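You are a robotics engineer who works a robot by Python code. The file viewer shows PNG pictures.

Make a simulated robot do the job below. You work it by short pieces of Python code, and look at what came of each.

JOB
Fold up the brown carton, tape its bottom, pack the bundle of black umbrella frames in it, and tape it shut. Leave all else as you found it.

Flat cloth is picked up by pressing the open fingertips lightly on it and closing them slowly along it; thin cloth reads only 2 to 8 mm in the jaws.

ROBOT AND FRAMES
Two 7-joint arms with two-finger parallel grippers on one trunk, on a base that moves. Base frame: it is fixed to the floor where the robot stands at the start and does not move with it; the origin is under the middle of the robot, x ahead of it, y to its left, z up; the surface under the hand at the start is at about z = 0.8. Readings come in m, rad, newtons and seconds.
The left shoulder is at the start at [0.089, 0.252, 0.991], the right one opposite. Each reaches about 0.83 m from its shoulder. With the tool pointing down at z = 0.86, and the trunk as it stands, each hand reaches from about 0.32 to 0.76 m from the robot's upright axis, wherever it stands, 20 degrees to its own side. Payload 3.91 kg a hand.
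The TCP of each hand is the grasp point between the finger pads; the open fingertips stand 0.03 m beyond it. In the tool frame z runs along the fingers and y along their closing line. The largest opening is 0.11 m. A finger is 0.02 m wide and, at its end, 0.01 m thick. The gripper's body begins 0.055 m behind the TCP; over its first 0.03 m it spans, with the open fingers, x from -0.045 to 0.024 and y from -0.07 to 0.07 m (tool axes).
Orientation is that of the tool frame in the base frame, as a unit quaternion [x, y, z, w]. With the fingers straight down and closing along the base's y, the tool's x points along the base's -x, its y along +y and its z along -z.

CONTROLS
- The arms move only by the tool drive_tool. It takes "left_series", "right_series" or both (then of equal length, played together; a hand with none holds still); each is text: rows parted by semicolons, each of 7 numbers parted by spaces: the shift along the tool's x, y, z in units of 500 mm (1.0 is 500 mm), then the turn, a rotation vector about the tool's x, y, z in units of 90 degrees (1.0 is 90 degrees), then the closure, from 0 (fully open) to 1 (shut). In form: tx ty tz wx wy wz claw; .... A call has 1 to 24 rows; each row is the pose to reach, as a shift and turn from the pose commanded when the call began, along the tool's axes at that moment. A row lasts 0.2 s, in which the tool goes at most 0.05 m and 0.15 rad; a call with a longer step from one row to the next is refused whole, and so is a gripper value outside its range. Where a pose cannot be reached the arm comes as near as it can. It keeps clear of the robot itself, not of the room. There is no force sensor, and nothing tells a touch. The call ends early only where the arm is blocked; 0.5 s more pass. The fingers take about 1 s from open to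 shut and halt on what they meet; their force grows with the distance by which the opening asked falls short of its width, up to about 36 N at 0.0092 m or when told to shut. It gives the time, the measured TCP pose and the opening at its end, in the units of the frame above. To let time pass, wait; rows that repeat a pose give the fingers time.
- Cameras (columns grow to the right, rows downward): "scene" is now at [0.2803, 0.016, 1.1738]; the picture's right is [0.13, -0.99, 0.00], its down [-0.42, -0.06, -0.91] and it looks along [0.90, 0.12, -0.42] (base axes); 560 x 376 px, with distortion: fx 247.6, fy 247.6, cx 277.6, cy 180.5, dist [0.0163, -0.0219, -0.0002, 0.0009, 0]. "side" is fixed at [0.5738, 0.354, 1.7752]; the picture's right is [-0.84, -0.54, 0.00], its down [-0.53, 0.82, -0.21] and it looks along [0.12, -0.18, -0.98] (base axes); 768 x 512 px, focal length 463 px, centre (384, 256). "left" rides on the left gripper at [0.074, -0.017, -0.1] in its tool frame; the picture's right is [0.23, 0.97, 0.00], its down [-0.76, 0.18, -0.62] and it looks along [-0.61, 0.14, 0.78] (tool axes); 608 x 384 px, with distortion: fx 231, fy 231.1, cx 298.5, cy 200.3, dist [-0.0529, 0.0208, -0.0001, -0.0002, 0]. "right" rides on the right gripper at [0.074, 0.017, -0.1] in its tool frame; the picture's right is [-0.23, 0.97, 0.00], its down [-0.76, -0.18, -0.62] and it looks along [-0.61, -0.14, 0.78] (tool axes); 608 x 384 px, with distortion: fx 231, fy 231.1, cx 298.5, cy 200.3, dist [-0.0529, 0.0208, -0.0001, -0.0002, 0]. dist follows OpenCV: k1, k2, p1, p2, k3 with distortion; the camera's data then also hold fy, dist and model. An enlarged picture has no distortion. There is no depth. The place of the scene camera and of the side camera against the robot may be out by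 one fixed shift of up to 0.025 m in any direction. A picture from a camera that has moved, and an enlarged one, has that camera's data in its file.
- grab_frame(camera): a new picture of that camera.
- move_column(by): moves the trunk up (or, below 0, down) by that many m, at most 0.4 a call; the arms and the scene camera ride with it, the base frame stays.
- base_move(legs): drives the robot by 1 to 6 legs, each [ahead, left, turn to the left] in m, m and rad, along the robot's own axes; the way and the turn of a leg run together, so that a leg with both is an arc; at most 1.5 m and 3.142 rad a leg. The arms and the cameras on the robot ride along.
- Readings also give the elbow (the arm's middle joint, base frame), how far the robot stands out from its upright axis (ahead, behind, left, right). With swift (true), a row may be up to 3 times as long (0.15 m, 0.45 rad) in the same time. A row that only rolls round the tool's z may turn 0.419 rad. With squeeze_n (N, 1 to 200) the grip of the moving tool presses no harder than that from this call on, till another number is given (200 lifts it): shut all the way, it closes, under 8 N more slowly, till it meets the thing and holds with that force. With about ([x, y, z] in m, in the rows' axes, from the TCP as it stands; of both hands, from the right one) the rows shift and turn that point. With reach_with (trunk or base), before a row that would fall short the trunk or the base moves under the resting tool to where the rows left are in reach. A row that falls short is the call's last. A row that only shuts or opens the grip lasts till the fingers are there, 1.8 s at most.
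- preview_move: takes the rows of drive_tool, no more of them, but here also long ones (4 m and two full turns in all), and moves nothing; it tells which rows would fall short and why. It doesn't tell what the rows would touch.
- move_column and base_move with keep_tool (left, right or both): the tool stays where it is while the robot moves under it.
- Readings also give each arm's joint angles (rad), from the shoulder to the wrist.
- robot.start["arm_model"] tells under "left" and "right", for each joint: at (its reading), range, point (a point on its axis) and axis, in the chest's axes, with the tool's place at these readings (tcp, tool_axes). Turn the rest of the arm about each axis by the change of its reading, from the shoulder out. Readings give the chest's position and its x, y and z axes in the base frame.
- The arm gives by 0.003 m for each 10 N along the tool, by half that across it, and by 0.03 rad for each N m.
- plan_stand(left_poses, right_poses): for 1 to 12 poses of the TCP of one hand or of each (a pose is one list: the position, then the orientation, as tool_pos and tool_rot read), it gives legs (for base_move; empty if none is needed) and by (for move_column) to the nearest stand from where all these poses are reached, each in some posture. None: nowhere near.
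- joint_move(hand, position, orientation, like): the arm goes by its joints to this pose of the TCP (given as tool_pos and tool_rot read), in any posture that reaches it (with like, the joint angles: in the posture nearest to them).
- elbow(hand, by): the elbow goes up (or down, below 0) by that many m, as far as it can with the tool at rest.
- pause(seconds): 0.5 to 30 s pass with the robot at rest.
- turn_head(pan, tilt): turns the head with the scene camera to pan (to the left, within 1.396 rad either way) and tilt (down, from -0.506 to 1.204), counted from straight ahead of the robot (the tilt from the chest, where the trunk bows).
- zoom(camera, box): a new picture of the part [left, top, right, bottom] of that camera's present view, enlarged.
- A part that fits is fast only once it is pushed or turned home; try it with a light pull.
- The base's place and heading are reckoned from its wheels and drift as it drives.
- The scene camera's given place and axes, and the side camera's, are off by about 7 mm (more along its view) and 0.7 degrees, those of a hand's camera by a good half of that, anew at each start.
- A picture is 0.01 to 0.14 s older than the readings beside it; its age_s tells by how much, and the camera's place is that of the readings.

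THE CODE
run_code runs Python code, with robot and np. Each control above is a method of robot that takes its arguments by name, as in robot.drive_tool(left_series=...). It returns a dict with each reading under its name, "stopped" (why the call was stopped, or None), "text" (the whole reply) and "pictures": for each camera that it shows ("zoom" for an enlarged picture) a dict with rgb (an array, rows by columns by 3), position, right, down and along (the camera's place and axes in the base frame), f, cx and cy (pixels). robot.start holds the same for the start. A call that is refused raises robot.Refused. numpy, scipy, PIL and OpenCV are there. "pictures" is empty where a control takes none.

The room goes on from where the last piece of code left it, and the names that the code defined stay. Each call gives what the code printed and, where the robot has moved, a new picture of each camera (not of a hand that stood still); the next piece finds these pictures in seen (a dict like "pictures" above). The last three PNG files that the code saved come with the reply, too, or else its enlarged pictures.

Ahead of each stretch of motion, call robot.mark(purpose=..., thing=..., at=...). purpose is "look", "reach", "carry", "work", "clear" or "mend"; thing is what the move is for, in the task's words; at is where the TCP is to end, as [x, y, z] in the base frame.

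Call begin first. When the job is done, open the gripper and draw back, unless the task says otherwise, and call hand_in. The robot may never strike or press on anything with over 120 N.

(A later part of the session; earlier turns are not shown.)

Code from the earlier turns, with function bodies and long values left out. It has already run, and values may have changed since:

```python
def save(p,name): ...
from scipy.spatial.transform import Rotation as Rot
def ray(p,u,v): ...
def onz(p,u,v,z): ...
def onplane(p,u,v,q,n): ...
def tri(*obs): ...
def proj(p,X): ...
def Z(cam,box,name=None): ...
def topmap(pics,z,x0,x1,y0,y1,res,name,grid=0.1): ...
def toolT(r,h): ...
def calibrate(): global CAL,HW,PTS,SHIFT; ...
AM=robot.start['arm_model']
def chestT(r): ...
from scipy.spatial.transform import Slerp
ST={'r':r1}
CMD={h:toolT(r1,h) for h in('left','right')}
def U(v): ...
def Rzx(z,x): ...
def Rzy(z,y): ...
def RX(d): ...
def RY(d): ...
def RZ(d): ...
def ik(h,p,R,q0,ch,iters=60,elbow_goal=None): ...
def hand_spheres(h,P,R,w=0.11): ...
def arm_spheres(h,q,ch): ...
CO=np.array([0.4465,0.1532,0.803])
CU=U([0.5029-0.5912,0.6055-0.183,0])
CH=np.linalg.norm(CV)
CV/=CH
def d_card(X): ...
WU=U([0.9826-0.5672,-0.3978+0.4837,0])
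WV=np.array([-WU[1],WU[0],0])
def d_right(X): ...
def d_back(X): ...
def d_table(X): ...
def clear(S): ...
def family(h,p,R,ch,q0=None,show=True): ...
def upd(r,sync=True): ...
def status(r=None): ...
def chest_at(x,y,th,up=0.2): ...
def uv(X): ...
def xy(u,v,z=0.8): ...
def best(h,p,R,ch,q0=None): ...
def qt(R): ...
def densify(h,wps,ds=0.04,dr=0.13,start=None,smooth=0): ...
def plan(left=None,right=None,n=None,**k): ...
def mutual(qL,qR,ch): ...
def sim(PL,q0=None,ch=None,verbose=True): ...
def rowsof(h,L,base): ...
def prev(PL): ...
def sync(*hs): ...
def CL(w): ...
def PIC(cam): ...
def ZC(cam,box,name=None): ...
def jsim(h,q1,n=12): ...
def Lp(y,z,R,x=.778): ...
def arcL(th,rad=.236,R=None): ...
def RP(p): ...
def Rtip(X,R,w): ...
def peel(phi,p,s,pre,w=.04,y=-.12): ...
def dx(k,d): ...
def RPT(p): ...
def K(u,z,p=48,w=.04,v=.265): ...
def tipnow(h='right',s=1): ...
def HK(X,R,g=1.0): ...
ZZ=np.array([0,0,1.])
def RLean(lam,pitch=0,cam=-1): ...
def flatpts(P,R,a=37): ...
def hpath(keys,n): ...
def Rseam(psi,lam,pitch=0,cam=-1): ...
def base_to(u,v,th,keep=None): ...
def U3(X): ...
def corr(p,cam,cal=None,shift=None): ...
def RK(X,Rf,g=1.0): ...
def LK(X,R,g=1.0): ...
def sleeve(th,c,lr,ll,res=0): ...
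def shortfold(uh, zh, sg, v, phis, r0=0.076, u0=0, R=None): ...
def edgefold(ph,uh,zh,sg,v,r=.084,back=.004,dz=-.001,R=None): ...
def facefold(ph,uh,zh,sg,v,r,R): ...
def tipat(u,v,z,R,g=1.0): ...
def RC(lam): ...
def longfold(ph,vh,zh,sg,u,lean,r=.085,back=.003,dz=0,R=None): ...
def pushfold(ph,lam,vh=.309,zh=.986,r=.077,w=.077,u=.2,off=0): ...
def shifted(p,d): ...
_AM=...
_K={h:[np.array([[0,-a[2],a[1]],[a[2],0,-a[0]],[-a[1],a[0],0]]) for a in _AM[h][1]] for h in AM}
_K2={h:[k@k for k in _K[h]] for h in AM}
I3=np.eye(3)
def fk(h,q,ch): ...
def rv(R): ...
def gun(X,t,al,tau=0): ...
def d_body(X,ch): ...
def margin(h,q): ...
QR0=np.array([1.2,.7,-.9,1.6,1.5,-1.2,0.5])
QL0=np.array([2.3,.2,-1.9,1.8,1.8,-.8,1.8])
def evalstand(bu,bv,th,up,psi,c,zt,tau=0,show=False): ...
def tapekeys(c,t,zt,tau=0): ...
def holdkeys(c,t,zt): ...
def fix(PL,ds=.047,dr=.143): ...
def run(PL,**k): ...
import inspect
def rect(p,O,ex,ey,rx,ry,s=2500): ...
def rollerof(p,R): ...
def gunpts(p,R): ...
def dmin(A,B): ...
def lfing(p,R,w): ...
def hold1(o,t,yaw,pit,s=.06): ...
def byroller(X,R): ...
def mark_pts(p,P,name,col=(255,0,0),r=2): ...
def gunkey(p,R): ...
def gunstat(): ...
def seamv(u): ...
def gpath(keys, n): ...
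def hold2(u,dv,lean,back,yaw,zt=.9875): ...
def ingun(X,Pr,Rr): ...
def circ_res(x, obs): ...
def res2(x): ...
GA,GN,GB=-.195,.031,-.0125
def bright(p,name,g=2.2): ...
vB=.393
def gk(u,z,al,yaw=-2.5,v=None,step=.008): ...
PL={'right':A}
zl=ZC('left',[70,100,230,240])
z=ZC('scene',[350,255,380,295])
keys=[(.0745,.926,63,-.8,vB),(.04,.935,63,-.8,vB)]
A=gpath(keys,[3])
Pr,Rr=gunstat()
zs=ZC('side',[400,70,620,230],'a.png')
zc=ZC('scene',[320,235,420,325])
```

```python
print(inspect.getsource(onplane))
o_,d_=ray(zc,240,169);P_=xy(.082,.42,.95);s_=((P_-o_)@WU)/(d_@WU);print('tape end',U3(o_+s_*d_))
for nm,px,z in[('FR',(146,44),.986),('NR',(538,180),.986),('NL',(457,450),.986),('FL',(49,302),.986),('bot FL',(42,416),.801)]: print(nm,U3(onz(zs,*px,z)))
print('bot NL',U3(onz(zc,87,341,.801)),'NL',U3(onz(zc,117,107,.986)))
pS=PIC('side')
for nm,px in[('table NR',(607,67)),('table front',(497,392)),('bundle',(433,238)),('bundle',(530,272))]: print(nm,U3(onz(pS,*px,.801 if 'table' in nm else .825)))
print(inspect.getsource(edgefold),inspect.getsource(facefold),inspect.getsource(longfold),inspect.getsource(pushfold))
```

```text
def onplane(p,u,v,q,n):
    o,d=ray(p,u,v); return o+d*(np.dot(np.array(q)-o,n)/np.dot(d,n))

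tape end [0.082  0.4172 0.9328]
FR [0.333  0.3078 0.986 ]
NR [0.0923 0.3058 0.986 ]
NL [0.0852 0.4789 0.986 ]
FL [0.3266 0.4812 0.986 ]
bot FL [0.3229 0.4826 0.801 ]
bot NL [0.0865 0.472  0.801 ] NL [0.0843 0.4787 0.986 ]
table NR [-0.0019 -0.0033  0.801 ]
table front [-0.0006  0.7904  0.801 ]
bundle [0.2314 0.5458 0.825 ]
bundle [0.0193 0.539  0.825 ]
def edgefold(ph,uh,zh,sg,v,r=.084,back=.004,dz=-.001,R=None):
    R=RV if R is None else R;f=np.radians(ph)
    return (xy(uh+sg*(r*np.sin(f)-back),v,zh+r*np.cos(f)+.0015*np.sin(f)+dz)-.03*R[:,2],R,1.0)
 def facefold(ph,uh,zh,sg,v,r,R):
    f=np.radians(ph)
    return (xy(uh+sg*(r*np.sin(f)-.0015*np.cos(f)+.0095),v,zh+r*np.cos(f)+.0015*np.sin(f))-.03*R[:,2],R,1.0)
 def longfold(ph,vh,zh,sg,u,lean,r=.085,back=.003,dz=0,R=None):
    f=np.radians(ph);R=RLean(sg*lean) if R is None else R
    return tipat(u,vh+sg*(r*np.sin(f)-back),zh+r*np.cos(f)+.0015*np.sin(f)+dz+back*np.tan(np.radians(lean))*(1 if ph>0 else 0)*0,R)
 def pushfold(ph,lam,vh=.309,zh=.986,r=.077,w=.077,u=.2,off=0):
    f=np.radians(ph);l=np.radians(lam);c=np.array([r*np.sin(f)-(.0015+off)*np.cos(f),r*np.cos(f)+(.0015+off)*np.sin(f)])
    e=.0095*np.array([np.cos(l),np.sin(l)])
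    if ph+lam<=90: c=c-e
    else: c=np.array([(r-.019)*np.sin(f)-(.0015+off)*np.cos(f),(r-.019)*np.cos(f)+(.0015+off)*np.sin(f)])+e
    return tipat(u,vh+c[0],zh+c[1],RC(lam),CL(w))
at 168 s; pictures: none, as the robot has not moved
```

```python
def rax(ax,deg): return Rot.from_rotvec(np.array(ax)*np.radians(deg)).as_matrix()
def sm(x): x=np.clip(x,0,1);return x*x*(3-2*x)
C0=np.array([.2093,.3934,.936]);YAW0=2.0
def flip_pose(s,P,ov=.0):
    # s 0..1 ; returns carton centre, carton rotation, hand poses
    th=180*np.clip((s-.1)/.8,0,1);w=np.sin(np.pi*np.clip(s,0,1))
    wz=min(1,w*P['kz'])
    base=C0*(1-sm(s))+np.array(P['C1'])*sm(s);mid=np.array(P['Cm']);lin=(C0+np.array(P['C1']))/2
    c=base+(mid-lin)*np.array([w,w,np.sin(wz*np.pi/2)]);yaw=YAW0*(1-s)+P['y1']*s+P['ym']*w
    Rc=RZ(11.7+yaw)@rax([0,1,0],-P['sg']*th);C=xy(*c);H={}
    for h,sd in(('left',1),('right',-1)):
        b=np.radians(np.interp(th,[0,P['t0'][h],180],[P['b0'][h],0,-P['b1'][h]]))
        ps=np.radians(P['ps'][h]);az=Rc@np.array([-np.sin(ps),0,np.cos(ps)]);out=sd*Rc[:,1]
        z=-(np.cos(b)*out+np.sin(b)*az);x=P['cam'][h]*(-np.sin(b)*out+np.cos(b)*az)
        tip=C+out*(.087-ov/2+.01*abs(np.sin(b)))-az*np.sign(b)*.01*(1-np.cos(b))+Rc[:,2]*P.get('h',0)
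        H[h]=(tip-.03*z,Rzx(z,x))
    return C,Rc,H
def flip_eval(P,n=13,show=False,q0=None):
    B=xy(P['bu'],P['bv']);ch=chest_at(B[0],B[1],P['bth']+11.7,P['up']-.007);q={};worst={}
    for i,s in enumerate(np.linspace(0,1,n)):
        C,Rc,H=flip_pose(s,P)
        for h in H:
            p,R=H[h]
            if i==0:
                sh=ch[0]+ch[1]@np.array(AM[h]['point'][1]);g=(sh+p)/2+np.array([0,0,P['el'][h]])+(.15 if h=='left' else -.1)*WV
                best=None
                for j7 in(-2,0,2):
                    qq=np.array(QL0 if h=='left' else QR0,float) if q0 is None else np.array(q0[h]);qq[6]=j7
                    r_=ik(h,p,R,qq,ch,50,g)
                    if best is None or r_[1]+r_[2]<best[1]+best[2]-1e-3:best=r_
                q[h],ep,er=best
            else: q[h],ep,er=ik(h,p,R,q[h],ch,15)
            S=arm_spheres(h,q[h],ch);c=clear(S)
            m={'ik':.05-10*ep-er,'card':c['card'],'rwall':c['rwall']+.015,'table':c['table']+.02,'body':min(d_body(x,ch)-r for x,r in S[4:]),'lim':margin(h,q[h])/4}
            for k,v in m.items():
                if v<worst.get((h,k),(9,))[0]:worst[h,k]=(round(float(v),3),i)
            if show: print(i,h,q[h].round(2),'E',U3(fk(h,q[h],ch)[2][3]).round(2),'W',U3(p-.19*R[:,2]).round(2),{k:round(float(v),3) for k,v in m.items()})
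    return worst
P=dict(C1=(.2,.38,.854),Cm=(.17,.45,1.15),kz=1.3,y1=0,ym=-12,sg=1,t0={'left':100,'right':100},b0={'left':55,'right':50},b1={'left':58,'right':50},ps={'left':0,'right':0},cam={'left':1,'right':1},bu=-.26,bv=.64,bth=-12,up=.18,el={'left':.15,'right':-.05})
import time,itertools;t0=time.time()
for sg in(1,-1):
  for cm in(1,-1):
    P['sg']=sg;P['cam']={'left':cm,'right':cm};w=flip_eval(P);print(sg,cm,{k:v for k,v in w.items() if v[0]<.035})
print(time.time()-t0)
```

```text
1 1 {('left', 'card'): (-0.012, 12), ('left', 'lim'): (0.0, 0), ('right', 'ik'): (-2.26, 11), ('right', 'rwall'): (0.004, 5), ('right', 'lim'): (0.0, 8)}
1 -1 {('left', 'card'): (-0.017, 12), ('left', 'lim'): (0.028, 12), ('right', 'ik'): (-2.262, 11), ('right', 'lim'): (0.0, 1)}
-1 1 {('left', 'ik'): (-1.738, 9), ('left', 'card'): (-0.041, 6), ('left', 'body'): (-0.044, 12), ('left', 'lim'): (0.0, 0), ('right', 'rwall'): (0.015, 8), ('right', 'lim'): (0.0, 7)}
-1 -1 {('left', 'card'): (-0.013, 12), ('left', 'lim'): (0.0, 4), ('right', 'rwall'): (0.013, 9), ('right', 'lim'): (0.0, 1)}
2.0681681632995605
at 168 s; pictures: none, as the robot has not moved
```

```python
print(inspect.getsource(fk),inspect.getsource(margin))
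for h in('left','right'):
    print(h,np.round(AM[h]['point'],3).tolist(),np.round(AM[h]['axis'],2).tolist(),np.round(AM[h]['at'],2),np.round(AM[h]['tcp'],3))
import os;print(os.cpu_count())
```

```text
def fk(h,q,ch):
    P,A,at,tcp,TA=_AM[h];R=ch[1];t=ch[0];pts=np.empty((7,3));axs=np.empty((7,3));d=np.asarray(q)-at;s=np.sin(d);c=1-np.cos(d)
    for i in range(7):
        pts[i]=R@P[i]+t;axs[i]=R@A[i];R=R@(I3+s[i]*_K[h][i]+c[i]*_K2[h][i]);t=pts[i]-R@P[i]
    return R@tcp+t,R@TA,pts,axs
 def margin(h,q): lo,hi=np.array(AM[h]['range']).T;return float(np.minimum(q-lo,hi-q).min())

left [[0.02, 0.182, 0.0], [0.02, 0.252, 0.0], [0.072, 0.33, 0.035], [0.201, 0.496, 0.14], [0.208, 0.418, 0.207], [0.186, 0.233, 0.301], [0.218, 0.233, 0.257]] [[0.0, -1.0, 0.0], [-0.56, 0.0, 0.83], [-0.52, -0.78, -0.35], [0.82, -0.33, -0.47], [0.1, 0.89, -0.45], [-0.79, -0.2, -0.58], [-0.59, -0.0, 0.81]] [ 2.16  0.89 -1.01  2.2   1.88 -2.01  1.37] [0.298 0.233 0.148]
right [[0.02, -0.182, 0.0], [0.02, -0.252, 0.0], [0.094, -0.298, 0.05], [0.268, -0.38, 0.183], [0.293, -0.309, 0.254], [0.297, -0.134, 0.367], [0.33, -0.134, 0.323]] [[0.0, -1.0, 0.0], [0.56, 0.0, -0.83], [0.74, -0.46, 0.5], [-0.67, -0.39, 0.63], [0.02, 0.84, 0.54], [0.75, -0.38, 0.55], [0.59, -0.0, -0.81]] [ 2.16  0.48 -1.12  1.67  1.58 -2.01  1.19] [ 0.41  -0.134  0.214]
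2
at 168 s; pictures: none, as the robot has not moved
```

```python
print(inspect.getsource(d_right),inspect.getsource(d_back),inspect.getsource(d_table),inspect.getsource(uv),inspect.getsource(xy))
print(U3(CO),CU,CV,CH)
LO,HI=np.array(AM['left']['range']).T
def bfk(h,q,ct,cR):
    P_,A_,at,tcp,TA=_AM[h];R=cR;t=ct;N=len(q);pts=np.empty((N,7,3));axs=np.empty((N,7,3));d=q-at;s=np.sin(d);c=1-np.cos(d)
    for i in range(7):
        pts[:,i]=R@P_[i]+t;axs[:,i]=R@A_[i];R=R@(I3+s[:,i,None,None]*_K[h][i]+c[:,i,None,None]*_K2[h][i]);t=pts[:,i]-R@P_[i]
    return R@tcp+t,R@TA,pts,axs
def bik(h,p,Rt,q,ct,cR,it=8,eg=None,free7=False):
    lo=LO.copy();hi=HI.copy()
    if free7: lo[6]=-99;hi[6]=99
    for k in range(it):
        P_,R,pts,ax=bfk(h,q,ct,cR);e=np.concatenate([p-P_,.3*Rot.from_matrix(Rt@R.transpose(0,2,1)).as_rotvec()],1)
        J=np.concatenate([np.cross(ax,P_[:,None]-pts).transpose(0,2,1),.3*ax.transpose(0,2,1)],1)
        w=np.clip(np.minimum(q-lo,hi-q)/.25,.15,1);Jw=J*w[:,None];Ji=w[:,:,None]*(Jw.transpose(0,2,1)@np.linalg.inv(Jw@Jw.transpose(0,2,1)+1e-4*np.eye(6)))
        g=.5*(np.clip(lo+.35-q,0,9)-np.clip(q-hi+.35,0,9))
        if eg is not None and k<it-5:
            Je=np.cross(ax,pts[:,3:4]-pts);Je[:,3:]=0;g=g+3*(Je@(eg-pts[:,3])[:,:,None])[...,0]
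        if k>=it-2:g=g*0
        dq=(Ji@(e-(J@g[:,:,None])[...,0])[:,:,None])[...,0]+g;m=np.abs(dq).max(1,keepdims=True);q=np.clip(q+dq*np.minimum(1,.35/(m+1e-9)),lo,hi)
    P_,R,pts,ax=bfk(h,q,ct,cR)
    return q,np.linalg.norm(p-P_,axis=1)+.2*Rot.from_matrix(Rt@R.transpose(0,2,1)).magnitude(),P_,R,pts
O3=xy(0,0,0)
def bclear(h,P_,R,pts,ct,cR):
    s=-1 if h=='left' else 1
    L=[((0,0,-.19),.056),((0,0,-.135),.046),((.074,.017*s,-.105),.026),((-.06,0,-.12),.024)]+[((x,y,-.075),.022) for y in(-.05,.05) for x in(-.025,.004)]
    X=[pts[:,1]*(1-t)+pts[:,3]*t for t in np.linspace(0,1,6)]+[pts[:,3]*(1-t)+pts[:,5]*t for t in np.linspace(.15,.85,6)]+[P_+R@np.array(c) for c,r in L]
    r=np.array([.062]*6+[.055,.055,.065,.07,.07,.06]+[r for c,r in L]);X=np.stack(X,1)
    v=X-CO;a=np.clip(v@CU,0,.435);b=np.clip(v@CV,0,CH);card=(np.linalg.norm(v-a[...,None]*CU-b[...,None]*CV,axis=2)-r).min(1)
    uu=(X-O3)@WU;vv=(X-O3)@WV;wall=(vv+.015-r).min(1);back=(.608-uu-r).min(1);tab=(np.hypot(np.clip(-uu,0,9),np.clip(X[...,2]-.801,0,9))-r).min(1)
    c=(X[:,4:]-ct[:,None])@cR
    bx=lambda lo,hi:np.linalg.norm(np.maximum(np.maximum(np.array(lo)-c,c-np.array(hi)),0),axis=2)
    body=(np.minimum(bx([-.13,-.16,-.45],[.125,.16,.13]),bx([-.08,-.11,.13],[.12,.11,.33]))-r[4:]).min(1)
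    return dict(card=card,wall=np.minimum(wall,back),table=tab,body=body)
ch=chestT(ST['r']);q=np.array([ST['r']['right_joint angles']]);o_=bfk('right',q,ch[0][None],ch[1][None]);print(o_[0],bclear('right',*o_[:3],ch[0][None],ch[1][None]))
print(chest_at(.0098,.078,.86,.173),ch)
```

```text
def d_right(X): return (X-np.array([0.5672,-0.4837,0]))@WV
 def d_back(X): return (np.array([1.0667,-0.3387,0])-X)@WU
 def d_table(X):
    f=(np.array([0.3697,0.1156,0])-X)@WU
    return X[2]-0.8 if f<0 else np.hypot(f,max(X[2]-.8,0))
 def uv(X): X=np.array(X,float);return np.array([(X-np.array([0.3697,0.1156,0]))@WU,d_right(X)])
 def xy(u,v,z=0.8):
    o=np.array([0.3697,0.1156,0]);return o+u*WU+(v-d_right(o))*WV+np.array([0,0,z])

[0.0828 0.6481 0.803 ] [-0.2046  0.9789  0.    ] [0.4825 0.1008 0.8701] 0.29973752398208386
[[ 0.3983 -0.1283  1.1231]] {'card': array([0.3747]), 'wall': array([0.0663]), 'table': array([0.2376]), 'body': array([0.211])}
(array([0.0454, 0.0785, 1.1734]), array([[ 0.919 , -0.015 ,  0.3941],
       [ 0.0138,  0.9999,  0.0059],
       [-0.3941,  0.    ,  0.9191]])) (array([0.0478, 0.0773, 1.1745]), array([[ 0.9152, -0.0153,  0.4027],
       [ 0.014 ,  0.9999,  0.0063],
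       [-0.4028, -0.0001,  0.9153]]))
at 168 s; pictures: none, as the robot has not moved
```

```python
FN=['u1','v1','y1','um','vm','zm','ym','bu','bv','bth','up','Lb0','Lb1','Lt0','Lps','Lel','Rb0','Rb1','Rt0','Rps','Rel']
FB=np.array([(.16,.22),(.33,.42),(-10,5),(.1,.25),(.36,.5),(1.04,1.22),(-30,5),(-.36,-.215),(.6,.68),(-25,-5),(.12,.22),(40,60),(40,58),(50,130),(0,60),(0,.3),(35,60),(35,58),(50,130),(0,70),(-.2,.15)])
def bflip(X,s,sg,ov=0.):
    D=dict(zip(FN,X.T));N=len(X);th=180*np.clip((s-.1)/.8,0,1);w=np.sin(np.pi*s);wz=np.sin(min(1,w*1.25)*np.pi/2)
    C1=np.stack([D['u1'],D['v1'],np.full(N,.854)],1);Cm=np.stack([D['um'],D['vm'],D['zm']],1)
    c=C0*(1-sm(s))+C1*sm(s)+(Cm-(C0+C1)/2)*np.array([w*w,w*w,wz]);yaw=YAW0*(1-sm(s))+D['y1']*sm(s)+D['ym']*w*w
    Rc=Rot.from_euler('z',(11.7+yaw)[:,None],degrees=True).as_matrix()@rax([0,1,0],-sg*th)
    C=O3+c[:,:1]*WU+c[:,1:2]*WV+c[:,2:]*ZZ;H={}
    for h,sd,k in(('left',1,'L'),('right',-1,'R')):
        t0=D[k+'t0'];b=np.radians(np.where(th<t0,D[k+'b0']*(1-th/t0),-D[k+'b1']*(th-t0)/(180-t0)))[:,None]
        ps=np.radians(D[k+'ps'])[:,None];az=-np.sin(ps)*Rc[:,:,0]+np.cos(ps)*Rc[:,:,2];out=sd*Rc[:,:,1]
        z=-(np.cos(b)*out+np.sin(b)*az);x=(-np.sin(b)*out+np.cos(b)*az)
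        tip=C+out*(.087-ov/2+.01*abs(np.sin(b)))-az*np.sign(b)*.01*(1-np.cos(b))-.012*Rc[:,:,2]
        H[h]=(tip-.03*z,np.stack([x,np.cross(z,x),z],2))
    return C,Rc,H
def bchest(bu,bv,bth,up):
    L=[chest_at(*xy(a,b)[:2],c+11.7,d-.007) for a,b,c,d in zip(bu,bv,bth,up)];return np.array([l[0] for l in L]),np.array([l[1] for l in L])
def bscore(X,sg,n=15,detail=False):
    D=dict(zip(FN,X.T));N=len(X);ct,cR=bchest(D['bu'],D['bv'],D['bth'],D['up']);M={};Q={'left':[],'right':[]};q={}
    for i,s in enumerate(np.linspace(0,1,n)):
        C,Rc,H=bflip(X,s,sg)
        for h,k in(('left','L'),('right','R')):
            p,R=H[h]
            if i==0:
                sh=ct+cR@np.array(AM[h]['point'][1]);eg=(sh+p-.19*R[:,:,2])/2+D[k+'el'][:,None]*ZZ+(.15 if h=='left' else -.12)*WV
                q0=np.tile([2,.1,-1.5,1.5,1.4,-1.1,1.5] if h=='left' else [1.4,.6,-.6,1.4,2.2,-1.3,1.],(N,1)).astype(float)
                q[h],e,P_,R_,pts=bik(h,p,R,q0,ct,cR,30,eg,True)
            else: q[h],e,P_,R_,pts=bik(h,p,R,q[h],ct,cR,7,None,True)
            m=bclear(h,P_,R_,pts,ct,cR);m['table']+=.02;m['ik']=.08-5*e;m['lim']=np.minimum(q[h]-LO,HI-q[h])[:,:6].min(1)/5;Q[h].append(q[h])
            for kk,v in m.items(): M[h,kk]=np.minimum(M.get((h,kk),9),v)
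        V=np.stack([C+Rc@np.array([a,b,c]) for a in(-.122,0,.122) for b in(-.087,.087) for c in(.053,-.04,-.135)],1)
        v=V-CO;a=np.clip(v@CU,0,.435);b=np.clip(v@CV,0,CH);M['box','card']=np.minimum(M.get(('box','card'),9),np.linalg.norm(v-a[...,None]*CU-b[...,None]*CV,axis=2).min(1)-.01)
        if 0<i<n-1: M['box','table']=np.minimum(M.get(('box','table'),9),V[...,2].min(1)-.801+.02)
        c=(V-ct[:,None])@cR;M['box','body']=np.minimum(M.get(('box','body'),9),np.linalg.norm(np.maximum(np.maximum(np.array([-.13,-.16,-.45])-c,c-np.array([.125,.16,.3])),0),axis=2).min(1)-.02)
    for h in Q:
        j=np.array(Q[h])[:,:,6];mid=(j.max(0)+j.min(0))/2;sh=np.round(mid/(2*np.pi))*2*np.pi;M[h,'j7']=np.minimum(3-(j.max(0)-sh),(j.min(0)-sh)+3)/5
    A=np.stack(list(M.values()),1);sc=-np.log(np.exp(-A/.008).sum(1))*.008
    return (sc,M,Q) if detail else sc
def cem(f,B,N=250,G=8,seed=0,mu=None,sd=None):
    rng=np.random.default_rng(seed);mu=B.mean(1) if mu is None else mu;sd=(B[:,1]-B[:,0])/3 if sd is None else sd;best=None
    for g in range(G):
        X=np.clip(mu+sd*rng.standard_normal((N,len(B))),B[:,0],B[:,1])
        if best is not None:X[0]=best[1]
        s=np.nan_to_num(f(X),nan=-9,neginf=-9);k=np.argsort(-s)[:N//8];best=(s[k[0]],X[k[0]].copy());mu=X[k].mean(0);sd=.7*X[k].std(0)+.35*sd
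    return best
RES={}
for sg in(1,-1):
    t0=time.time();b=cem(lambda X:bscore(X,sg),FB,200,9);RES[sg]=b;sc,M,Q=bscore(b[1][None],sg,detail=True)
    print(sg,round(b[0],3),dict(zip(FN,b[1].round(3).tolist())),{k:round(float(v[0]),3) for k,v in M.items() if v[0]<.07},time.time()-t0)
```

```text
1 0.024 {'u1': 0.188, 'v1': 0.349, 'y1': 2.393, 'um': 0.129, 'vm': 0.44, 'zm': 1.128, 'ym': 2.199, 'bu': -0.343, 'bv': 0.678, 'bth': -5.0, 'up': 0.195, 'Lb0': 60.0, 'Lb1': 50.313, 'Lt0': 117.874, 'Lps': 32.848, 'Lel': 0.274, 'Rb0': 45.218, 'Rb1': 45.076, 'Rt0': 116.69, 'Rps': 65.602, 'Rel': 0.029} {('left', 'card'): 0.029, ('left', 'body'): 0.05, ('left', 'lim'): 0.044, ('right', 'wall'): 0.049, ('right', 'table'): 0.046, ('right', 'lim'): 0.04, ('left', 'j7'): 0.049, ('right', 'j7'): 0.054} 14.156049251556396
-1 -0.063 {'u1': 0.16, 'v1': 0.33, 'y1': 1.321, 'um': 0.232, 'vm': 0.461, 'zm': 1.04, 'ym': 5.0, 'bu': -0.264, 'bv': 0.677, 'bth': -10.714, 'up': 0.22, 'Lb0': 52.63, 'Lb1': 45.581, 'Lt0': 50.0, 'Lps': 59.009, 'Lel': 0.161, 'Rb0': 48.18, 'Rb1': 35.0, 'Rt0': 120.343, 'Rps': 70.0, 'Rel': -0.134} {('left', 'card'): -0.037, ('left', 'table'): 0.056, ('left', 'body'): -0.036, ('left', 'lim'): 0.041, ('right', 'wall'): 0.013, ('right', 'table'): 0.035, ('right', 'lim'): 0.032, ('right', 'j7'): -0.063} 15.038286924362183
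at 168 s; pictures: none, as the robot has not moved
```

```python
FB2=FB.copy()
for k,v in(('bu',-.3601),('bv',.6629),('bth',-10.84),('up',.181)): FB2[FN.index(k)]=(v,v+1e-6)
FB2[FN.index('ym')]=(-20,15);FB2[FN.index('y1')]=(-6,6);FB2[FN.index('Lb0')]=(40,64);FB2[FN.index('um')]=(.06,.22);FB2[FN.index('Rps')]=(20,85);FB2[FN.index('u1')]=(.15,.21)
b=cem(lambda X:bscore(X,1),FB2,250,14,mu=np.clip(RES[1][1],FB2[:,0],FB2[:,1]),sd=(FB2[:,1]-FB2[:,0])/5);sc,M,Q=bscore(b[1][None],1,detail=True);BF=b[1]
print(round(b[0],3),dict(zip(FN,b[1].round(3).tolist())),{k:round(float(v[0]),3) for k,v in M.items() if v[0]<.08})
for h in Q: print(h);print(np.array(Q[h])[::2,0].round(2))
ch=chestT(ST['r'])
def gunflat(u,v,head):  # TCP over (u,v); head = direction of handle->roller, degrees left of WU
    a=RZ(head)@WU;return xy(u,v,.84+.0035),Rzx(-ZZ,-a)
for u,v,hd in[(.15,.12,0),(.15,.15,-10),(.2,.16,-20)]:
    p,R=gunflat(u,v,hd);print(u,v,hd,'roller',U3(rollerof(p,R)),'n',R[:,1].round(2));family('right',p,R,ch)
```

```text
0.039 {'u1': 0.162, 'v1': 0.344, 'y1': 2.025, 'um': 0.089, 'vm': 0.445, 'zm': 1.092, 'ym': -6.239, 'bu': -0.36, 'bv': 0.663, 'bth': -10.84, 'up': 0.181, 'Lb0': 64.0, 'Lb1': 57.759, 'Lt0': 128.551, 'Lps': 36.906, 'Lel': 0.24, 'Rb0': 40.359, 'Rb1': 58.0, 'Rt0': 104.54, 'Rps': 61.782, 'Rel': -0.007} {('left', 'card'): 0.041, ('left', 'body'): 0.074, ('left', 'ik'): 0.08, ('left', 'lim'): 0.056, ('right', 'wall'): 0.066, ('right', 'table'): 0.058, ('right', 'ik'): 0.08, ('right', 'lim'): 0.067, ('left', 'j7'): 0.073}
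left
[[ 2.32  0.03 -2.27  1.65  0.87 -0.66  3.81]
 [ 2.62  0.15 -2.2   1.87  0.88 -0.69  3.79]
 [ 2.49  0.37 -2.21  2.19 -0.09 -0.98  3.94]
 [ 2.27  0.54 -2.27  2.16 -0.94 -0.92  3.8 ]
 [ 2.22  0.55 -2.25  1.96 -1.55 -0.74  3.78]
 [ 2.39  0.42 -2.27  1.81 -1.88 -0.45  3.74]
 [ 2.37  0.22 -2.05  1.8  -2.13  0.5   3.66]
 [ 2.06 -0.   -2.15  1.61 -2.56  0.77  3.88]]
right
[[ 1.21  0.82 -0.81  1.23  2.27 -0.96  0.58]
 [ 1.29  0.96 -0.72  1.5   2.31 -0.91  0.71]
 [ 1.07  0.88 -0.45  1.58  2.51 -1.01  0.09]
 [ 1.    0.76 -0.31  1.55  2.49 -1.29 -0.46]
 [ 1.1   0.7  -0.28  1.44  2.34 -1.57 -0.95]
 [ 1.26  0.76 -0.32  1.43  2.01 -1.66 -1.42]
 [ 0.96  0.85 -0.19  1.69  1.67 -1.23 -1.83]
 [ 0.69  0.69 -0.14  1.52  1.62 -0.94 -2.31]]
0.15 0.12 0 roller [0.345 0.089 0.831] n [-0.2   0.98  0.  ]
  -90 err 0.000 0.00 q [ 1.25  0.29  0.13  0.99  0.09 -1.86 -0.47] E [ 0.33 -0.27  0.98] {'card': 0.407, 'rwall': 0.048, 'back': 0.357, 'table': 0.096}
  -60 err 0.000 0.00 q [ 1.27  0.51 -0.31  0.99  0.57 -1.78 -0.24] E [ 0.31 -0.32  0.99] {'card': 0.445, 'rwall': 0.048, 'back': 0.357, 'table': 0.096}
  -30 err 0.000 0.00 q [ 1.41  0.69 -0.83  0.99  1.02 -1.61 -0.07] E [ 0.31 -0.37  1.04] {'card': 0.456, 'rwall': 0.048, 'back': 0.357, 'table': 0.096}
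  0 err 0.000 0.00 q [ 1.67  0.79 -1.41  0.99  1.42 -1.39  0.01] E [ 0.32 -0.39  1.09] {'card': 0.456, 'rwall': 0.048, 'back': 0.357, 'table': 0.096}
  30 err 0.000 0.00 q [ 1.95  0.76 -2.01  0.99  1.81 -1.18 -0.  ] E [ 0.33 -0.38  1.14] {'card': 0.456, 'rwall': 0.048, 'back': 0.357, 'table': 0.096}
  60 err 0.000 0.00 q [ 2.15  0.63 -2.53  0.99  2.26 -0.98 -0.11] E [ 0.35 -0.35  1.19] {'card': 0.456, 'rwall': 0.048, 'back': 0.357, 'table': 0.096}
0.15 0.15 -10 roller [0.3367 0.0856 0.831 ] n [-0.03  1.    0.  ]
  -90 err 0.000 0.00 q [ 1.2   0.23  0.14  1.09  0.07 -1.91 -0.25] E [ 0.32 -0.25  0.96] {'card': 0.389, 'rwall': 0.074, 'back': 0.357, 'table': 0.096}
  -60 err 0.000 0.00 q [ 1.23  0.48 -0.3   1.09  0.56 -1.82  0.01] E [ 0.31 -0.32  0.98] {'card': 0.425, 'rwall': 0.074, 'back': 0.357, 'table': 0.096}
  -30 err 0.000 0.00 q [ 1.38  0.69 -0.82  1.09  1.02 -1.63  0.2 ] E [ 0.31 -0.37  1.03] {'card': 0.426, 'rwall': 0.074, 'back': 0.357, 'table': 0.096}
  0 err 0.000 0.00 q [ 1.67  0.79 -1.43  1.09  1.41 -1.4   0.29] E [ 0.32 -0.39  1.09] {'card': 0.426, 'rwall': 0.074, 'back': 0.357, 'table': 0.096}
  30 err 0.000 0.00 q [ 1.98  0.75 -2.04  1.09  1.8  -1.15  0.28] E [ 0.33 -0.38  1.15] {'card': 0.426, 'rwall': 0.074, 'back': 0.357, 'table': 0.096}
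  60 err 0.000 0.00 q [ 2.19  0.6  -2.57  1.09  2.24 -0.94  0.16] E [ 0.35 -0.35  1.2 ] {'card': 0.426, 'rwall': 0.074, 'back': 0.357, 'table': 0.096}
0.2 0.16 -20 roller [0.3726 0.0642 0.831 ] n [ 0.14  0.99 -0.  ]
  -90 err 0.000 0.00 q [ 1.4   0.25 -0.02  0.75  0.16 -1.74 -0.01] E [ 0.36 -0.25  1.01] {'card': 0.385, 'rwall': 0.082, 'back': 0.31, 'table': 0.096}
  -60 err 0.000 0.00 q [ 1.44  0.4  -0.46  0.75  0.59 -1.68  0.15] E [ 0.35 -0.29  1.03] {'card': 0.401, 'rwall': 0.082, 'back': 0.31, 'table': 0.096}
  -30 err 0.000 0.00 q [ 1.55  0.52 -0.93  0.75  1.02 -1.55  0.27] E [ 0.35 -0.31  1.05] {'card': 0.413, 'rwall': 0.082, 'back': 0.31, 'table': 0.096}
  0 err 0.000 0.00 q [ 1.71  0.58 -1.43  0.75  1.42 -1.4   0.33] E [ 0.36 -0.33  1.09] {'card': 0.417, 'rwall': 0.082, 'back': 0.31, 'table': 0.096}
  30 err 0.000 0.00 q [ 1.89  0.56 -1.93  0.75  1.82 -1.24  0.32] E [ 0.37 -0.32  1.13] {'card': 0.417, 'rwall': 0.082, 'back': 0.31, 'table': 0.096}
  60 err 0.000 0.00 q [ 2.02  0.48 -2.37  0.75  2.22 -1.1   0.25] E [ 0.38 -0.31  1.16] {'card': 0.414, 'rwall': 0.082, 'back': 0.31, 'table': 0.096}
at 168 s; pictures: none, as the robot has not moved
```

```python
GA0,GN0,GB0=GA,GN,GB
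def topkeys(uc,vc,zt,yaw=0):
    t=-(RZ(yaw)@WU);o=xy(uc,vc,zt);g=lambda s,dz,al:gun(o+s*t+[0,0,dz],t,al)[0][:2]
    R1=[g(-.155,.03,86),g(-.15,-.05,90),g(-.13,.01,88),g(-.08,.012,72)]
    R2=[g(-.08,.012,72),g(-.035,.012,72),g(.04,.012,57),g(.13,.01,36),g(.134,-.064,33),g(.134,-.064,57)]
    l1=hold1(o,t,38,26);z=U(-np.tan(np.radians(28))*(RZ(yaw)@WV)-ZZ);Rl=Rzx(z,RZ(yaw)@WV);l2=(o+.02*t+.066*(RZ(yaw)@WV)-.03*z,Rl)
    return R1,R2,[(l1[0]+[0,0,.07],l1[1]),l1],[l1,l2]
def topeval(uc,vc,bu,bv,bth,up,D,yaw=0,zt=.9065):
    R1,R2,L1,L2=topkeys(uc,vc,zt,yaw);out=[]
    for h,K,b_ in(('right',R1,bu),('right',R2,bu-D),('left',L1,bu),('left',L2,bu-D)):
        els=np.array([-.2,-.1,0,.1,.2,.3]);N=len(els);ct,cR=bchest([b_]*N,[bv]*N,[bth]*N,[up]*N);row=[]
        for p,R in K:
            sh=ct+cR@np.array(AM[h]['point'][1]);eg=(sh+p-.19*R[:,2])/2+els[:,None]*ZZ+(.15 if h=='left' else -.12)*WV
            q0=np.tile([2,.1,-1.5,1.5,1.4,-1.1,.8] if h=='left' else [1.2,.6,-.4,1.4,2.4,-1.3,1.5],(N,1)).astype(float)
            q,e,P_,R_,pts=bik(h,np.tile(p,(N,1)),np.tile(R,(N,1,1)),q0,ct,cR,30,eg);m=bclear(h,P_,R_,pts,ct,cR);m['ik']=.1-10*e;m['lim']=np.minimum(q-LO,HI-q).min(1)/4
            A=np.stack(list(m.values()),1);k=A.min(1).argmax();row.append('%.3f%s'%(A[k].min(),list(m)[A[k].argmin()][0]))
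        out.append(' '.join(row))
    return ' | '.join(out)
GA,GN,GB=-.185,.032,-.0125
for a in[(.17,.36,-.235,.64,-11,.18,.15),(.17,.36,-.235,.66,-11,.18,.15),(.17,.38,-.235,.66,-11,.18,.15),(.19,.38,-.215,.66,-11,.18,.15),(.17,.35,-.235,.63,-11,.16,.15),(.17,.36,-.235,.66,-15,.15,.15)]: print(a,topeval(*a))
GA,GN,GB=GA0,GN0,GB0
```

```text
(0.17, 0.36, -0.235, 0.64, -11, 0.18, 0.15) 0.087l 0.070l 0.099l 0.100i | 0.038l 0.095l 0.100i 0.100i 0.092l 0.100i | 0.035l 0.033l | 0.053l 0.071c
(0.17, 0.36, -0.235, 0.66, -11, 0.18, 0.15) 0.077l 0.035l 0.085l 0.100i | -0.018i 0.083l 0.100i 0.095w 0.099w 0.095w | 0.021l 0.022l | 0.035l 0.071c
(0.17, 0.38, -0.235, 0.66, -11, 0.18, 0.15) 0.087l 0.070l 0.099l 0.100i | 0.038l 0.095l 0.100i 0.100i 0.100i 0.100i | 0.035l 0.033l | 0.053l 0.062c
(0.19, 0.38, -0.215, 0.66, -11, 0.18, 0.15) 0.087l 0.070l 0.099l 0.100i | 0.038l 0.095l 0.100i 0.100i 0.100i 0.100i | 0.035l 0.033l | 0.053l 0.054c
(0.17, 0.35, -0.235, 0.63, -11, 0.16, 0.15) 0.093l 0.084l 0.100i 0.096w | 0.060l 0.100i 0.096w 0.099w 0.093l 0.098w | 0.035l 0.032l | 0.055l 0.073c
(0.17, 0.36, -0.235, 0.66, -15, 0.15, 0.15) 0.069l 0.034l 0.082l 0.100i | -0.084i 0.083l 0.100i 0.096l 0.099w 0.097l | 0.038l 0.035l | 0.063l 0.066b
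at 168 s; pictures: none, as the robot has not moved
```

```python
def seg_d(X,A,B): d=B-A;t=np.clip((X-A)@d/(d@d),0,1);return np.linalg.norm(X-A-t[...,None]*d,axis=-1)
OBS=[(xy(.104,.157,.835),xy(.23,.135,.835),.02),(xy(.294,.154,.82),xy(.30,.154,.82),.065),(xy(.04,.542,.815),xy(.215,.545,.815),.038)]
def handpts(h):
    s=-1 if h=='left' else 1
    L=[((0,0,-.19),.056),((0,0,-.135),.046),((.074,.017*s,-.105),.026),((-.06,0,-.12),.024)]+[((x,y,z),.002) for y in(-.07,0,.07) for x in(-.045,.024) for z in(-.055,-.085)]
    return np.array([c for c,r in L]),np.array([r for c,r in L])
FN=['u1','v1','y1','um','vm','zm','ym','Lb','Lps','Lph','Lel','Rb0','Rb1','Rt0','Rps','Rel']
FB=np.array([(.165,.2),(.355,.385),(-1,1),(.1,.22),(.38,.46),(1.0,1.15),(-15,10),(45,62),(0,55),(-20,20),(.05,.3),(35,60),(35,58),(70,130),(10,70),(-.15,.1)])
HC=-.012
def bflip(X,s,sg=1,ov=0.):
    D=dict(zip(FN,X.T));N=len(X);th=180*np.clip((s-.1)/.8,0,1);w=np.sin(np.pi*s);wz=np.sin(min(1,w*1.25)*np.pi/2)
    C1=np.stack([D['u1'],D['v1'],np.full(N,.854)],1);Cm=np.stack([D['um'],D['vm'],D['zm']],1)
    c=C0*(1-sm(s))+C1*sm(s)+(Cm-(C0+C1)/2)*np.array([w*w,w*w,wz]);yaw=YAW0*(1-sm(s))+D['y1']*sm(s)+D['ym']*w*w
    Ry=Rot.from_euler('z',(11.7+yaw)[:,None],degrees=True).as_matrix();Rc=Ry@rax([0,1,0],-sg*th)
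    C=O3+c[:,:1]*WU+c[:,1:2]*WV+c[:,2:]*ZZ;H={}
    t0=D['Rt0'];b=np.radians(np.where(th<t0,D['Rb0']*(1-th/t0),-D['Rb1']*(th-t0)/(180-t0)))[:,None]
    ps=np.radians(D['Rps'])[:,None];az=-np.sin(ps)*Rc[:,:,0]+np.cos(ps)*Rc[:,:,2];out=-Rc[:,:,1]
    z=-(np.cos(b)*out+np.sin(b)*az);x=(-np.sin(b)*out+np.cos(b)*az)
    tip=C+out*(.087-ov/2+.01*abs(np.sin(b)))-az*np.sign(b)*.01*(1-np.cos(b))+HC*Rc[:,:,2];H['right']=(tip-.03*z,np.stack([x,np.cross(z,x),z],2))
    b=np.radians(D['Lb'])[:,None];ps=np.radians(D['Lps'])[:,None];ph=np.radians(D['Lph'])[:,None];az=-np.sin(ps)*Ry[:,:,0]+np.cos(ps)*Ry[:,:,2];out=Rc[:,:,1]
    z=-(np.cos(b)*out+np.sin(b)*az);x0=-(-np.sin(b)*out+np.cos(b)*az);y0=np.cross(z,x0);x=np.cos(ph)*x0+np.sin(ph)*y0;y=np.cross(z,x)
    cor=-.01*x*np.sign((x*out).sum(1,keepdims=True))-.01*y*np.tanh((y*out).sum(1,keepdims=True)*20)
    tip=C+out*(.087-ov/2)+HC*Rc[:,:,2]-cor;H['left']=(tip-.03*z,np.stack([x,y,z],2))
    return C,Rc,H
def bscore(X,sg=1,n=15,detail=False):
    D=dict(zip(FN,X.T));N=len(X);ch=chestT(ST['r']);ct=np.tile(ch[0],(N,1));cR=np.tile(ch[1],(N,1,1));M={};Q={'left':[],'right':[]};q={}
    def put(k,v): M[k]=np.minimum(M.get(k,9),v)
    for i,s in enumerate(np.linspace(0,1,n)):
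        C,Rc,H=bflip(X,s,sg)
        for h,k in(('left','L'),('right','R')):
            p,R=H[h]
            if i==0:
                sh=ct+cR@np.array(AM[h]['point'][1]);eg=(sh+p-.19*R[:,:,2])/2+D[k+'el'][:,None]*ZZ+(.15 if h=='left' else -.12)*WV
                q0=np.tile(ST['r']['left_joint angles'] if h=='left' else [1.4,.6,-.6,1.4,2.2,-1.3,1.],(N,1)).astype(float)
                q[h],e,P_,R_,pts=bik(h,p,R,q0,ct,cR,30,eg)
            else: q[h],e,P_,R_,pts=bik(h,p,R,q[h],ct,cR,7)
            m=bclear(h,P_,R_,pts,ct,cR);m['table']+=.02;m['ik']=.08-5*e;m['lim']=np.minimum(q[h]-LO,HI-q[h]).min(1)/5;Q[h].append(q[h])
            c,r=handpts(h);Xh=p[:,None]+c@R.transpose(0,2,1)
            m['obs']=np.min([(seg_d(Xh,A,B)-r-rr).min(1) for A,B,rr in OBS],0)+.015
            l=(Xh-C[:,None])@Rc;m['box']=(np.linalg.norm(np.maximum(np.maximum(np.array([-.122,-.087,-.135])-l,l-np.array([.122,.087,.053])),0),axis=2)-r).min(1)+.025
            for kk,v in m.items(): put((h,kk),v)
        V=np.stack([C+Rc@np.array([a,b,c]) for a in(-.122,0,.122) for b in(-.087,.087) for c in(.053,-.04,-.135)],1)
        v=V-CO;a=np.clip(v@CU,0,.435);b=np.clip(v@CV,0,CH);put(('box','card'),np.linalg.norm(v-a[...,None]*CU-b[...,None]*CV,axis=2).min(1)-.01)
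        if 0<i<n-1: put(('box','table'),V[...,2].min(1)-.801+.02)
    A=np.stack(list(M.values()),1);sc=-np.log(np.exp(-A/.008).sum(1))*.008
    return (sc,M,Q) if detail else sc
b=cem(lambda X:bscore(X),FB,250,12);sc,M,Q=bscore(b[1][None],detail=True);BF=b[1]
print(round(b[0],3),dict(zip(FN,b[1].round(3).tolist())),{k:round(float(v[0]),3) for k,v in M.items() if v[0]<.08})
for h in Q: print(h);print(np.array(Q[h])[::2,0].round(2))
```

```text
0.021 {'u1': 0.165, 'v1': 0.359, 'y1': -1.0, 'um': 0.124, 'vm': 0.455, 'zm': 1.023, 'ym': -13.574, 'Lb': 62.0, 'Lps': 34.203, 'Lph': -19.993, 'Lel': 0.081, 'Rb0': 35.0, 'Rb1': 51.137, 'Rt0': 115.24, 'Rps': 22.075, 'Rel': 0.015} {('left', 'card'): 0.035, ('left', 'ik'): 0.08, ('left', 'obs'): 0.057, ('left', 'box'): 0.023, ('right', 'wall'): 0.066, ('right', 'ik'): 0.08, ('right', 'lim'): 0.061, ('right', 'obs'): 0.051, ('right', 'box'): 0.049, ('box', 'table'): 0.073}
left
[[ 2.08  0.22 -1.93  1.64  0.87 -0.84  0.66]
 [ 2.25  0.3  -1.87  1.74  1.1  -0.87  0.51]
 [ 2.31  0.41 -1.86  1.85  1.19 -0.82  0.37]
 [ 2.3   0.48 -1.87  1.93  1.19 -0.77  0.29]
 [ 2.28  0.46 -1.87  1.94  1.15 -0.77  0.33]
 [ 2.24  0.35 -1.86  1.87  1.07 -0.83  0.46]
 [ 2.15  0.21 -1.88  1.75  0.95 -0.88  0.62]
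 [ 1.95  0.12 -1.96  1.6   0.71 -0.84  0.75]]
right
[[ 1.57  0.66 -1.08  0.83  2.2  -1.43  1.13]
 [ 1.56  0.84 -0.99  1.21  2.25 -1.28  1.25]
 [ 1.22  0.98 -0.74  1.58  2.42 -0.94  0.74]
 [ 0.94  0.91 -0.51  1.67  2.51 -0.95  0.07]
 [ 0.96  0.79 -0.42  1.51  2.43 -1.25 -0.48]
 [ 1.28  0.72 -0.52  1.2   2.17 -1.67 -0.99]
 [ 1.34  0.8  -0.62  1.31  1.8  -1.56 -1.46]
 [ 1.18  0.79 -0.63  1.29  1.67 -1.33 -1.73]]
at 168 s; pictures: none, as the robot has not moved
```

```python
FB3=FB.copy()
for k,v in(('Lph',(-3,3)),('Lb',(52,57)),('Lel',(.05,.35)),('Lps',(0,70)),('Rb0',(38,55)),('ym',(-12,5)),('zm',(1.03,1.12)),('v1',(.36,.375))): FB3[FN.index(k)]=v
b=cem(lambda X:bscore(X),FB3,250,10);sc,M,Q=bscore(b[1][None],detail=True);BF=b[1]
print(round(b[0],3),dict(zip(FN,b[1].round(3).tolist())),{k:round(float(v[0]),3) for k,v in M.items() if v[0]<.08})
ch=chestT(ST['r'])
for i in range(0,15,2):
    q=Q['left'][i][0];S=arm_spheres('left',q,ch);d=[d_card(c)-r for c,r in S];k=int(np.argmin(d));print(q.round(2),'E',U3(fk('left',q,ch)[2][3]).round(3),k,round(d[k],3),U3(S[k][0]).round(3))
print(np.array(Q['right'])[::2,0].round(2))
```

```text
0.01 {'u1': 0.18, 'v1': 0.36, 'y1': 0.896, 'um': 0.123, 'vm': 0.458, 'zm': 1.042, 'ym': -12.0, 'Lb': 57.0, 'Lps': 41.815, 'Lph': -3.0, 'Lel': 0.05, 'Rb0': 43.682, 'Rb1': 51.482, 'Rt0': 106.578, 'Rps': 22.062, 'Rel': 0.036} {('left', 'card'): 0.011, ('left', 'ik'): 0.08, ('left', 'obs'): 0.03, ('left', 'box'): 0.037, ('right', 'wall'): 0.055, ('right', 'ik'): 0.08, ('right', 'lim'): 0.053, ('right', 'obs'): 0.05, ('right', 'box'): 0.049}
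[ 1.92  0.29 -1.8   1.71  0.58 -0.9   0.34] E [0.075 0.904 1.137] 14 0.011 [0.145 0.622 0.965]
[ 2.13  0.37 -1.73  1.83  0.85 -0.94  0.22] E [0.073 0.929 1.207] 14 0.056 [0.142 0.638 1.071]
[ 2.19  0.48 -1.71  1.95  0.96 -0.89  0.11] E [0.064 0.968 1.224] 14 0.075 [0.135 0.67  1.099]
[ 2.18  0.56 -1.73  2.04  0.95 -0.84  0.06] E [0.058 0.994 1.218] 14 0.077 [0.126 0.692 1.089]
[ 2.15  0.54 -1.73  2.04  0.9  -0.85  0.09] E [0.062 0.987 1.212] 14 0.077 [0.12  0.685 1.078]
[ 2.12  0.42 -1.72  1.95  0.84 -0.92  0.19] E [0.071 0.948 1.203] 14 0.072 [0.119 0.65  1.067]
[ 2.02  0.28 -1.75  1.81  0.7  -0.97  0.31] E [0.076 0.899 1.172] 14 0.06 [0.119 0.609 1.022]
[ 1.8   0.18 -1.84  1.62  0.43 -0.9   0.42] E [0.068 0.868 1.096] 14 0.036 [0.12  0.59  0.907]
[[ 1.62  0.75 -1.2   1.02  2.14 -1.28  1.26]
 [ 1.67  0.91 -1.12  1.33  2.19 -1.18  1.37]
 [ 1.32  1.05 -0.85  1.65  2.43 -0.85  0.79]
 [ 1.01  0.93 -0.56  1.66  2.54 -0.96  0.09]
 [ 1.08  0.78 -0.49  1.44  2.44 -1.34 -0.45]
 [ 1.43  0.69 -0.64  1.1   2.17 -1.74 -1.  ]
 [ 1.47  0.78 -0.74  1.23  1.84 -1.57 -1.5 ]
 [ 1.29  0.77 -0.76  1.18  1.72 -1.32 -1.79]]
at 168 s; pictures: none, as the robot has not moved
```

```python
out={}
for ph in[(-100,-60),(60,100),(-60,-20),(20,60)]:
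    FB4=FB3.copy()
    for k,v in(('Lph',ph),('Lb',(38,58)),('Lps',(0,70))): FB4[FN.index(k)]=v
    b=cem(lambda X:bscore(X),FB4,160,8);sc,M,Q=bscore(b[1][None],detail=True);out[ph]=b
    print(round(b[0],3),dict(zip(FN,b[1].round(3).tolist())),{k:round(float(v[0]),3) for k,v in M.items() if v[0]<.07});print(np.array(Q['left'])[::7,0].round(2))
```

```text
0.023 {'u1': 0.169, 'v1': 0.375, 'y1': -0.215, 'um': 0.131, 'vm': 0.422, 'zm': 1.076, 'ym': -8.162, 'Lb': 47.648, 'Lps': 40.525, 'Lph': -90.345, 'Lel': 0.109, 'Rb0': 41.656, 'Rb1': 56.45, 'Rt0': 126.518, 'Rps': 24.823, 'Rel': 0.044} {('left', 'card'): 0.032, ('left', 'obs'): 0.034, ('left', 'box'): 0.036, ('right', 'wall'): 0.054, ('right', 'lim'): 0.051, ('right', 'obs'): 0.054, ('right', 'box'): 0.041}
[[ 1.9   0.36 -1.82  1.71  0.52 -0.67  1.88]
 [ 2.27  0.51 -1.8   1.95  1.02 -0.63  1.63]
 [ 1.77  0.31 -1.84  1.69  0.33 -0.68  1.97]]
0.021 {'u1': 0.167, 'v1': 0.372, 'y1': -0.068, 'um': 0.104, 'vm': 0.46, 'zm': 1.062, 'ym': -12.0, 'Lb': 57.724, 'Lps': 13.405, 'Lph': 91.485, 'Lel': 0.092, 'Rb0': 40.799, 'Rb1': 53.549, 'Rt0': 116.56, 'Rps': 25.076, 'Rel': -0.045} {('left', 'card'): 0.04, ('left', 'obs'): 0.048, ('left', 'box'): 0.023, ('right', 'wall'): 0.066, ('right', 'lim'): 0.054, ('right', 'obs'): 0.049, ('right', 'box'): 0.045}
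[[ 2.09  0.24 -1.93  1.51  1.49 -0.66 -1.66]
 [ 2.31  0.51 -1.75  1.86  1.77 -0.87 -1.91]
 [ 2.02  0.16 -2.01  1.53  1.31 -0.58 -1.49]]
0.022 {'u1': 0.166, 'v1': 0.371, 'y1': -1.0, 'um': 0.125, 'vm': 0.46, 'zm': 1.059, 'ym': -10.557, 'Lb': 58.0, 'Lps': 26.454, 'Lph': -39.263, 'Lel': 0.099, 'Rb0': 52.842, 'Rb1': 52.951, 'Rt0': 114.436, 'Rps': 24.354, 'Rel': -0.073} {('left', 'card'): 0.049, ('left', 'obs'): 0.057, ('left', 'box'): 0.023, ('right', 'lim'): 0.05, ('right', 'obs'): 0.049, ('right', 'box'): 0.046}
[[ 2.1   0.25 -1.97  1.61  1.06 -0.68  0.91]
 [ 2.37  0.52 -1.86  1.92  1.49 -0.74  0.5 ]
 [ 2.    0.17 -2.02  1.61  0.87 -0.65  1.05]]
0.018 {'u1': 0.171, 'v1': 0.36, 'y1': 0.125, 'um': 0.17, 'vm': 0.45, 'zm': 1.101, 'ym': -9.348, 'Lb': 58.0, 'Lps': 12.198, 'Lph': 60.0, 'Lel': 0.142, 'Rb0': 51.6, 'Rb1': 55.096, 'Rt0': 119.876, 'Rps': 29.341, 'Rel': -0.01} {('left', 'card'): 0.027, ('left', 'obs'): 0.052, ('left', 'box'): 0.023, ('right', 'wall'): 0.063, ('right', 'lim'): 0.047, ('right', 'obs'): 0.052, ('right', 'box'): 0.043}
[[ 2.19  0.2  -2.08  1.45  1.72 -0.56 -1.23]
 [ 2.38  0.41 -1.81  1.52  2.04 -0.93 -1.62]
 [ 2.13  0.06 -2.18  1.42  1.6  -0.44 -1.07]]
at 168 s; pictures: none, as the robot has not moved
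```

```python
BF=out[(-100,-60)][1].copy()
for k,v in(('u1',.172),('v1',.37),('y1',0),('Lb',45.5),('Lps',37),('Lph',-84),('zm',1.06),('Rb0',44),('Rb1',52),('Rt0',118),('Rps',25)): BF[FN.index(k)]=v
sc,M,Q=bscore(BF[None],detail=True);print({k:round(float(v[0]),3) for k,v in M.items() if v[0]<.07})
def flipkey(s,ov):
    C,Rc,H=bflip(BF[None],s,1,ov);return {h:(H[h][0][0],H[h][1][0]) for h in H}
def boxd(X,C,yaw,half):
    l=(X-C)@RZ(11.7+yaw);return np.linalg.norm(np.maximum(np.abs(l)-half,0),axis=-1)
CB=(xy(.2093,.3934,.895),2.0,np.array([.1225,.0875,.094]))
def boxclear(S,CB): return min(boxd(x,*CB)-r for x,r in S)
pk,Rk=gunflat(.2,.14,-10);pk[2]=.8415
slr=Slerp([0,1],Rot.from_matrix([CMD['right'][1],Rk]));RR_=lambda s:slr(s).as_matrix()
print(U3(CMD['right'][0]),np.degrees(np.linalg.norm(rv(Rk@CMD['right'][1].T))))
Rw=[(xy(-.05,.29,1.10),RR_(.3),1),(xy(.06,.19,1.0),RR_(.72),1),(pk+[0,0,.05]-.02*WU,Rk,1),(pk+[0,0,.012],Rk,1,.02),(pk,Rk,1,.008)]
K=flipkey(0,-.03);pl,Rl=K['left'];sll=Slerp([0,1],Rot.from_matrix([CMD['left'][1],Rl]))
Lw=[(CMD['left'][0]+[0,0,.03]+.01*WV,sll(.1).as_matrix(),.5),(xy(.17,.52,1.03),sll(.8).as_matrix(),1),(pl,Rl,1)]
PL=plan(left=Lw,right=Rw,smooth=1.)
q=sim(PL);prev(PL)
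for k,l in zip(PL['right'],PL['left']):
    S=gunpts(*k[:2]);c,r_=handpts('left');SL=[(l[0]+l[1]@a,b) for a,b in zip(c,r_)]+lfing(l[0],l[1],.11*(1-l[2]))
    print(U3(k[0]).round(3),'gun-box %.3f hand-box %.3f table %.3f wall %.3f body %.3f'%(boxclear(S,CB),boxclear(hand_spheres('right',*k[:2]),CB),min(d_table(x)-r for x,r in S),min(d_right(x)-r for x,r in S),min(d_body(x,ch)-r for x,r in S)),'| L',U3(l[0]).round(3),'%.3f'%boxclear(SL,CB))
```

```text
{('left', 'card'): 0.031, ('left', 'obs'): 0.024, ('left', 'box'): 0.037, ('right', 'wall'): 0.054, ('right', 'lim'): 0.046, ('right', 'obs'): 0.047, ('right', 'box'): 0.048}
[-0.0211  0.3814  1.1228] 101.8117720243553
sim left rows 18 ikerr 0.000 {'card': (0.016, 16), 'rwall': (0.461, 0), 'back': (0.339, 0), 'table': (0.123, 17)} q [ 1.5   0.43 -1.36  1.76  0.61 -0.81  1.31] E [0.34 0.45 1.03]
sim right rows 18 ikerr 0.000 {'card': (0.394, 0), 'rwall': (0.031, 3), 'back': (0.307, 17), 'table': (0.095, 17)} q [ 1.59  0.51 -1.    0.64  1.08 -1.51  0.03] E [ 0.36 -0.31  1.07]
mutual 0.183
every row is in reach
[-0.028  0.359  1.117] gun-box 0.021 hand-box 0.115 table 0.118 wall 0.319 body 0.132 | L [0.18  0.476 1.032] 0.010
[-0.035  0.338  1.112] gun-box 0.022 hand-box 0.132 table 0.115 wall 0.283 body 0.137 | L [0.18  0.48  1.038] 0.017
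[-0.042  0.316  1.106] gun-box 0.025 hand-box 0.149 table 0.114 wall 0.247 body 0.144 | L [0.179 0.484 1.043] 0.021
[-0.043  0.295  1.098] gun-box 0.021 hand-box 0.154 table 0.113 wall 0.215 body 0.158 | L [0.178 0.488 1.042] 0.021
[-0.034  0.276  1.085] gun-box 0.012 hand-box 0.151 table 0.108 wall 0.187 body 0.178 | L [0.177 0.491 1.041] 0.019
[-0.015  0.258  1.068] gun-box 0.018 hand-box 0.141 table 0.102 wall 0.162 body 0.205 | L [0.176 0.495 1.04 ] 0.019
[0.004 0.241 1.051] gun-box 0.020 hand-box 0.133 table 0.097 wall 0.140 body 0.233 | L [0.176 0.498 1.039] 0.018
[0.022 0.224 1.034] gun-box 0.022 hand-box 0.126 table 0.093 wall 0.119 body 0.262 | L [0.175 0.501 1.037] 0.018
[0.041 0.207 1.017] gun-box 0.032 hand-box 0.121 table 0.090 wall 0.102 body 0.293 | L [0.174 0.505 1.036] 0.019
[0.063 0.192 0.998] gun-box 0.047 hand-box 0.113 table 0.085 wall 0.088 body 0.326 | L [0.173 0.508 1.035] 0.020
[0.088 0.178 0.975] gun-box 0.060 hand-box 0.101 table 0.077 wall 0.078 body 0.362 | L [0.172 0.511 1.033] 0.021
[0.116 0.167 0.949] gun-box 0.072 hand-box 0.091 table 0.067 wall 0.072 body 0.400 | L [0.172 0.515 1.032] 0.021
[0.144 0.155 0.924] gun-box 0.085 hand-box 0.088 table 0.056 wall 0.067 body 0.440 | L [0.172 0.517 1.026] 0.017
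[0.169 0.145 0.9  ] gun-box 0.095 hand-box 0.091 table 0.045 wall 0.065 body 0.476 | L [0.174 0.52  1.014] 0.011
[0.186 0.14  0.88 ] gun-box 0.100 hand-box 0.093 table 0.030 wall 0.064 body 0.500 | L [0.176 0.521 0.997] 0.009
[0.195 0.14  0.863] gun-box 0.100 hand-box 0.093 table 0.014 wall 0.064 body 0.513 | L [0.181 0.522 0.975] 0.010
[0.199 0.14  0.85 ] gun-box 0.101 hand-box 0.094 table 0.002 wall 0.064 body 0.521 | L [0.185 0.523 0.952] 0.011
[0.2   0.14  0.842] gun-box 0.101 hand-box 0.094 table -0.007 wall 0.064 body 0.524 | L [0.189 0.524 0.93 ] 0.011
at 168 s; pictures: scene, side
```

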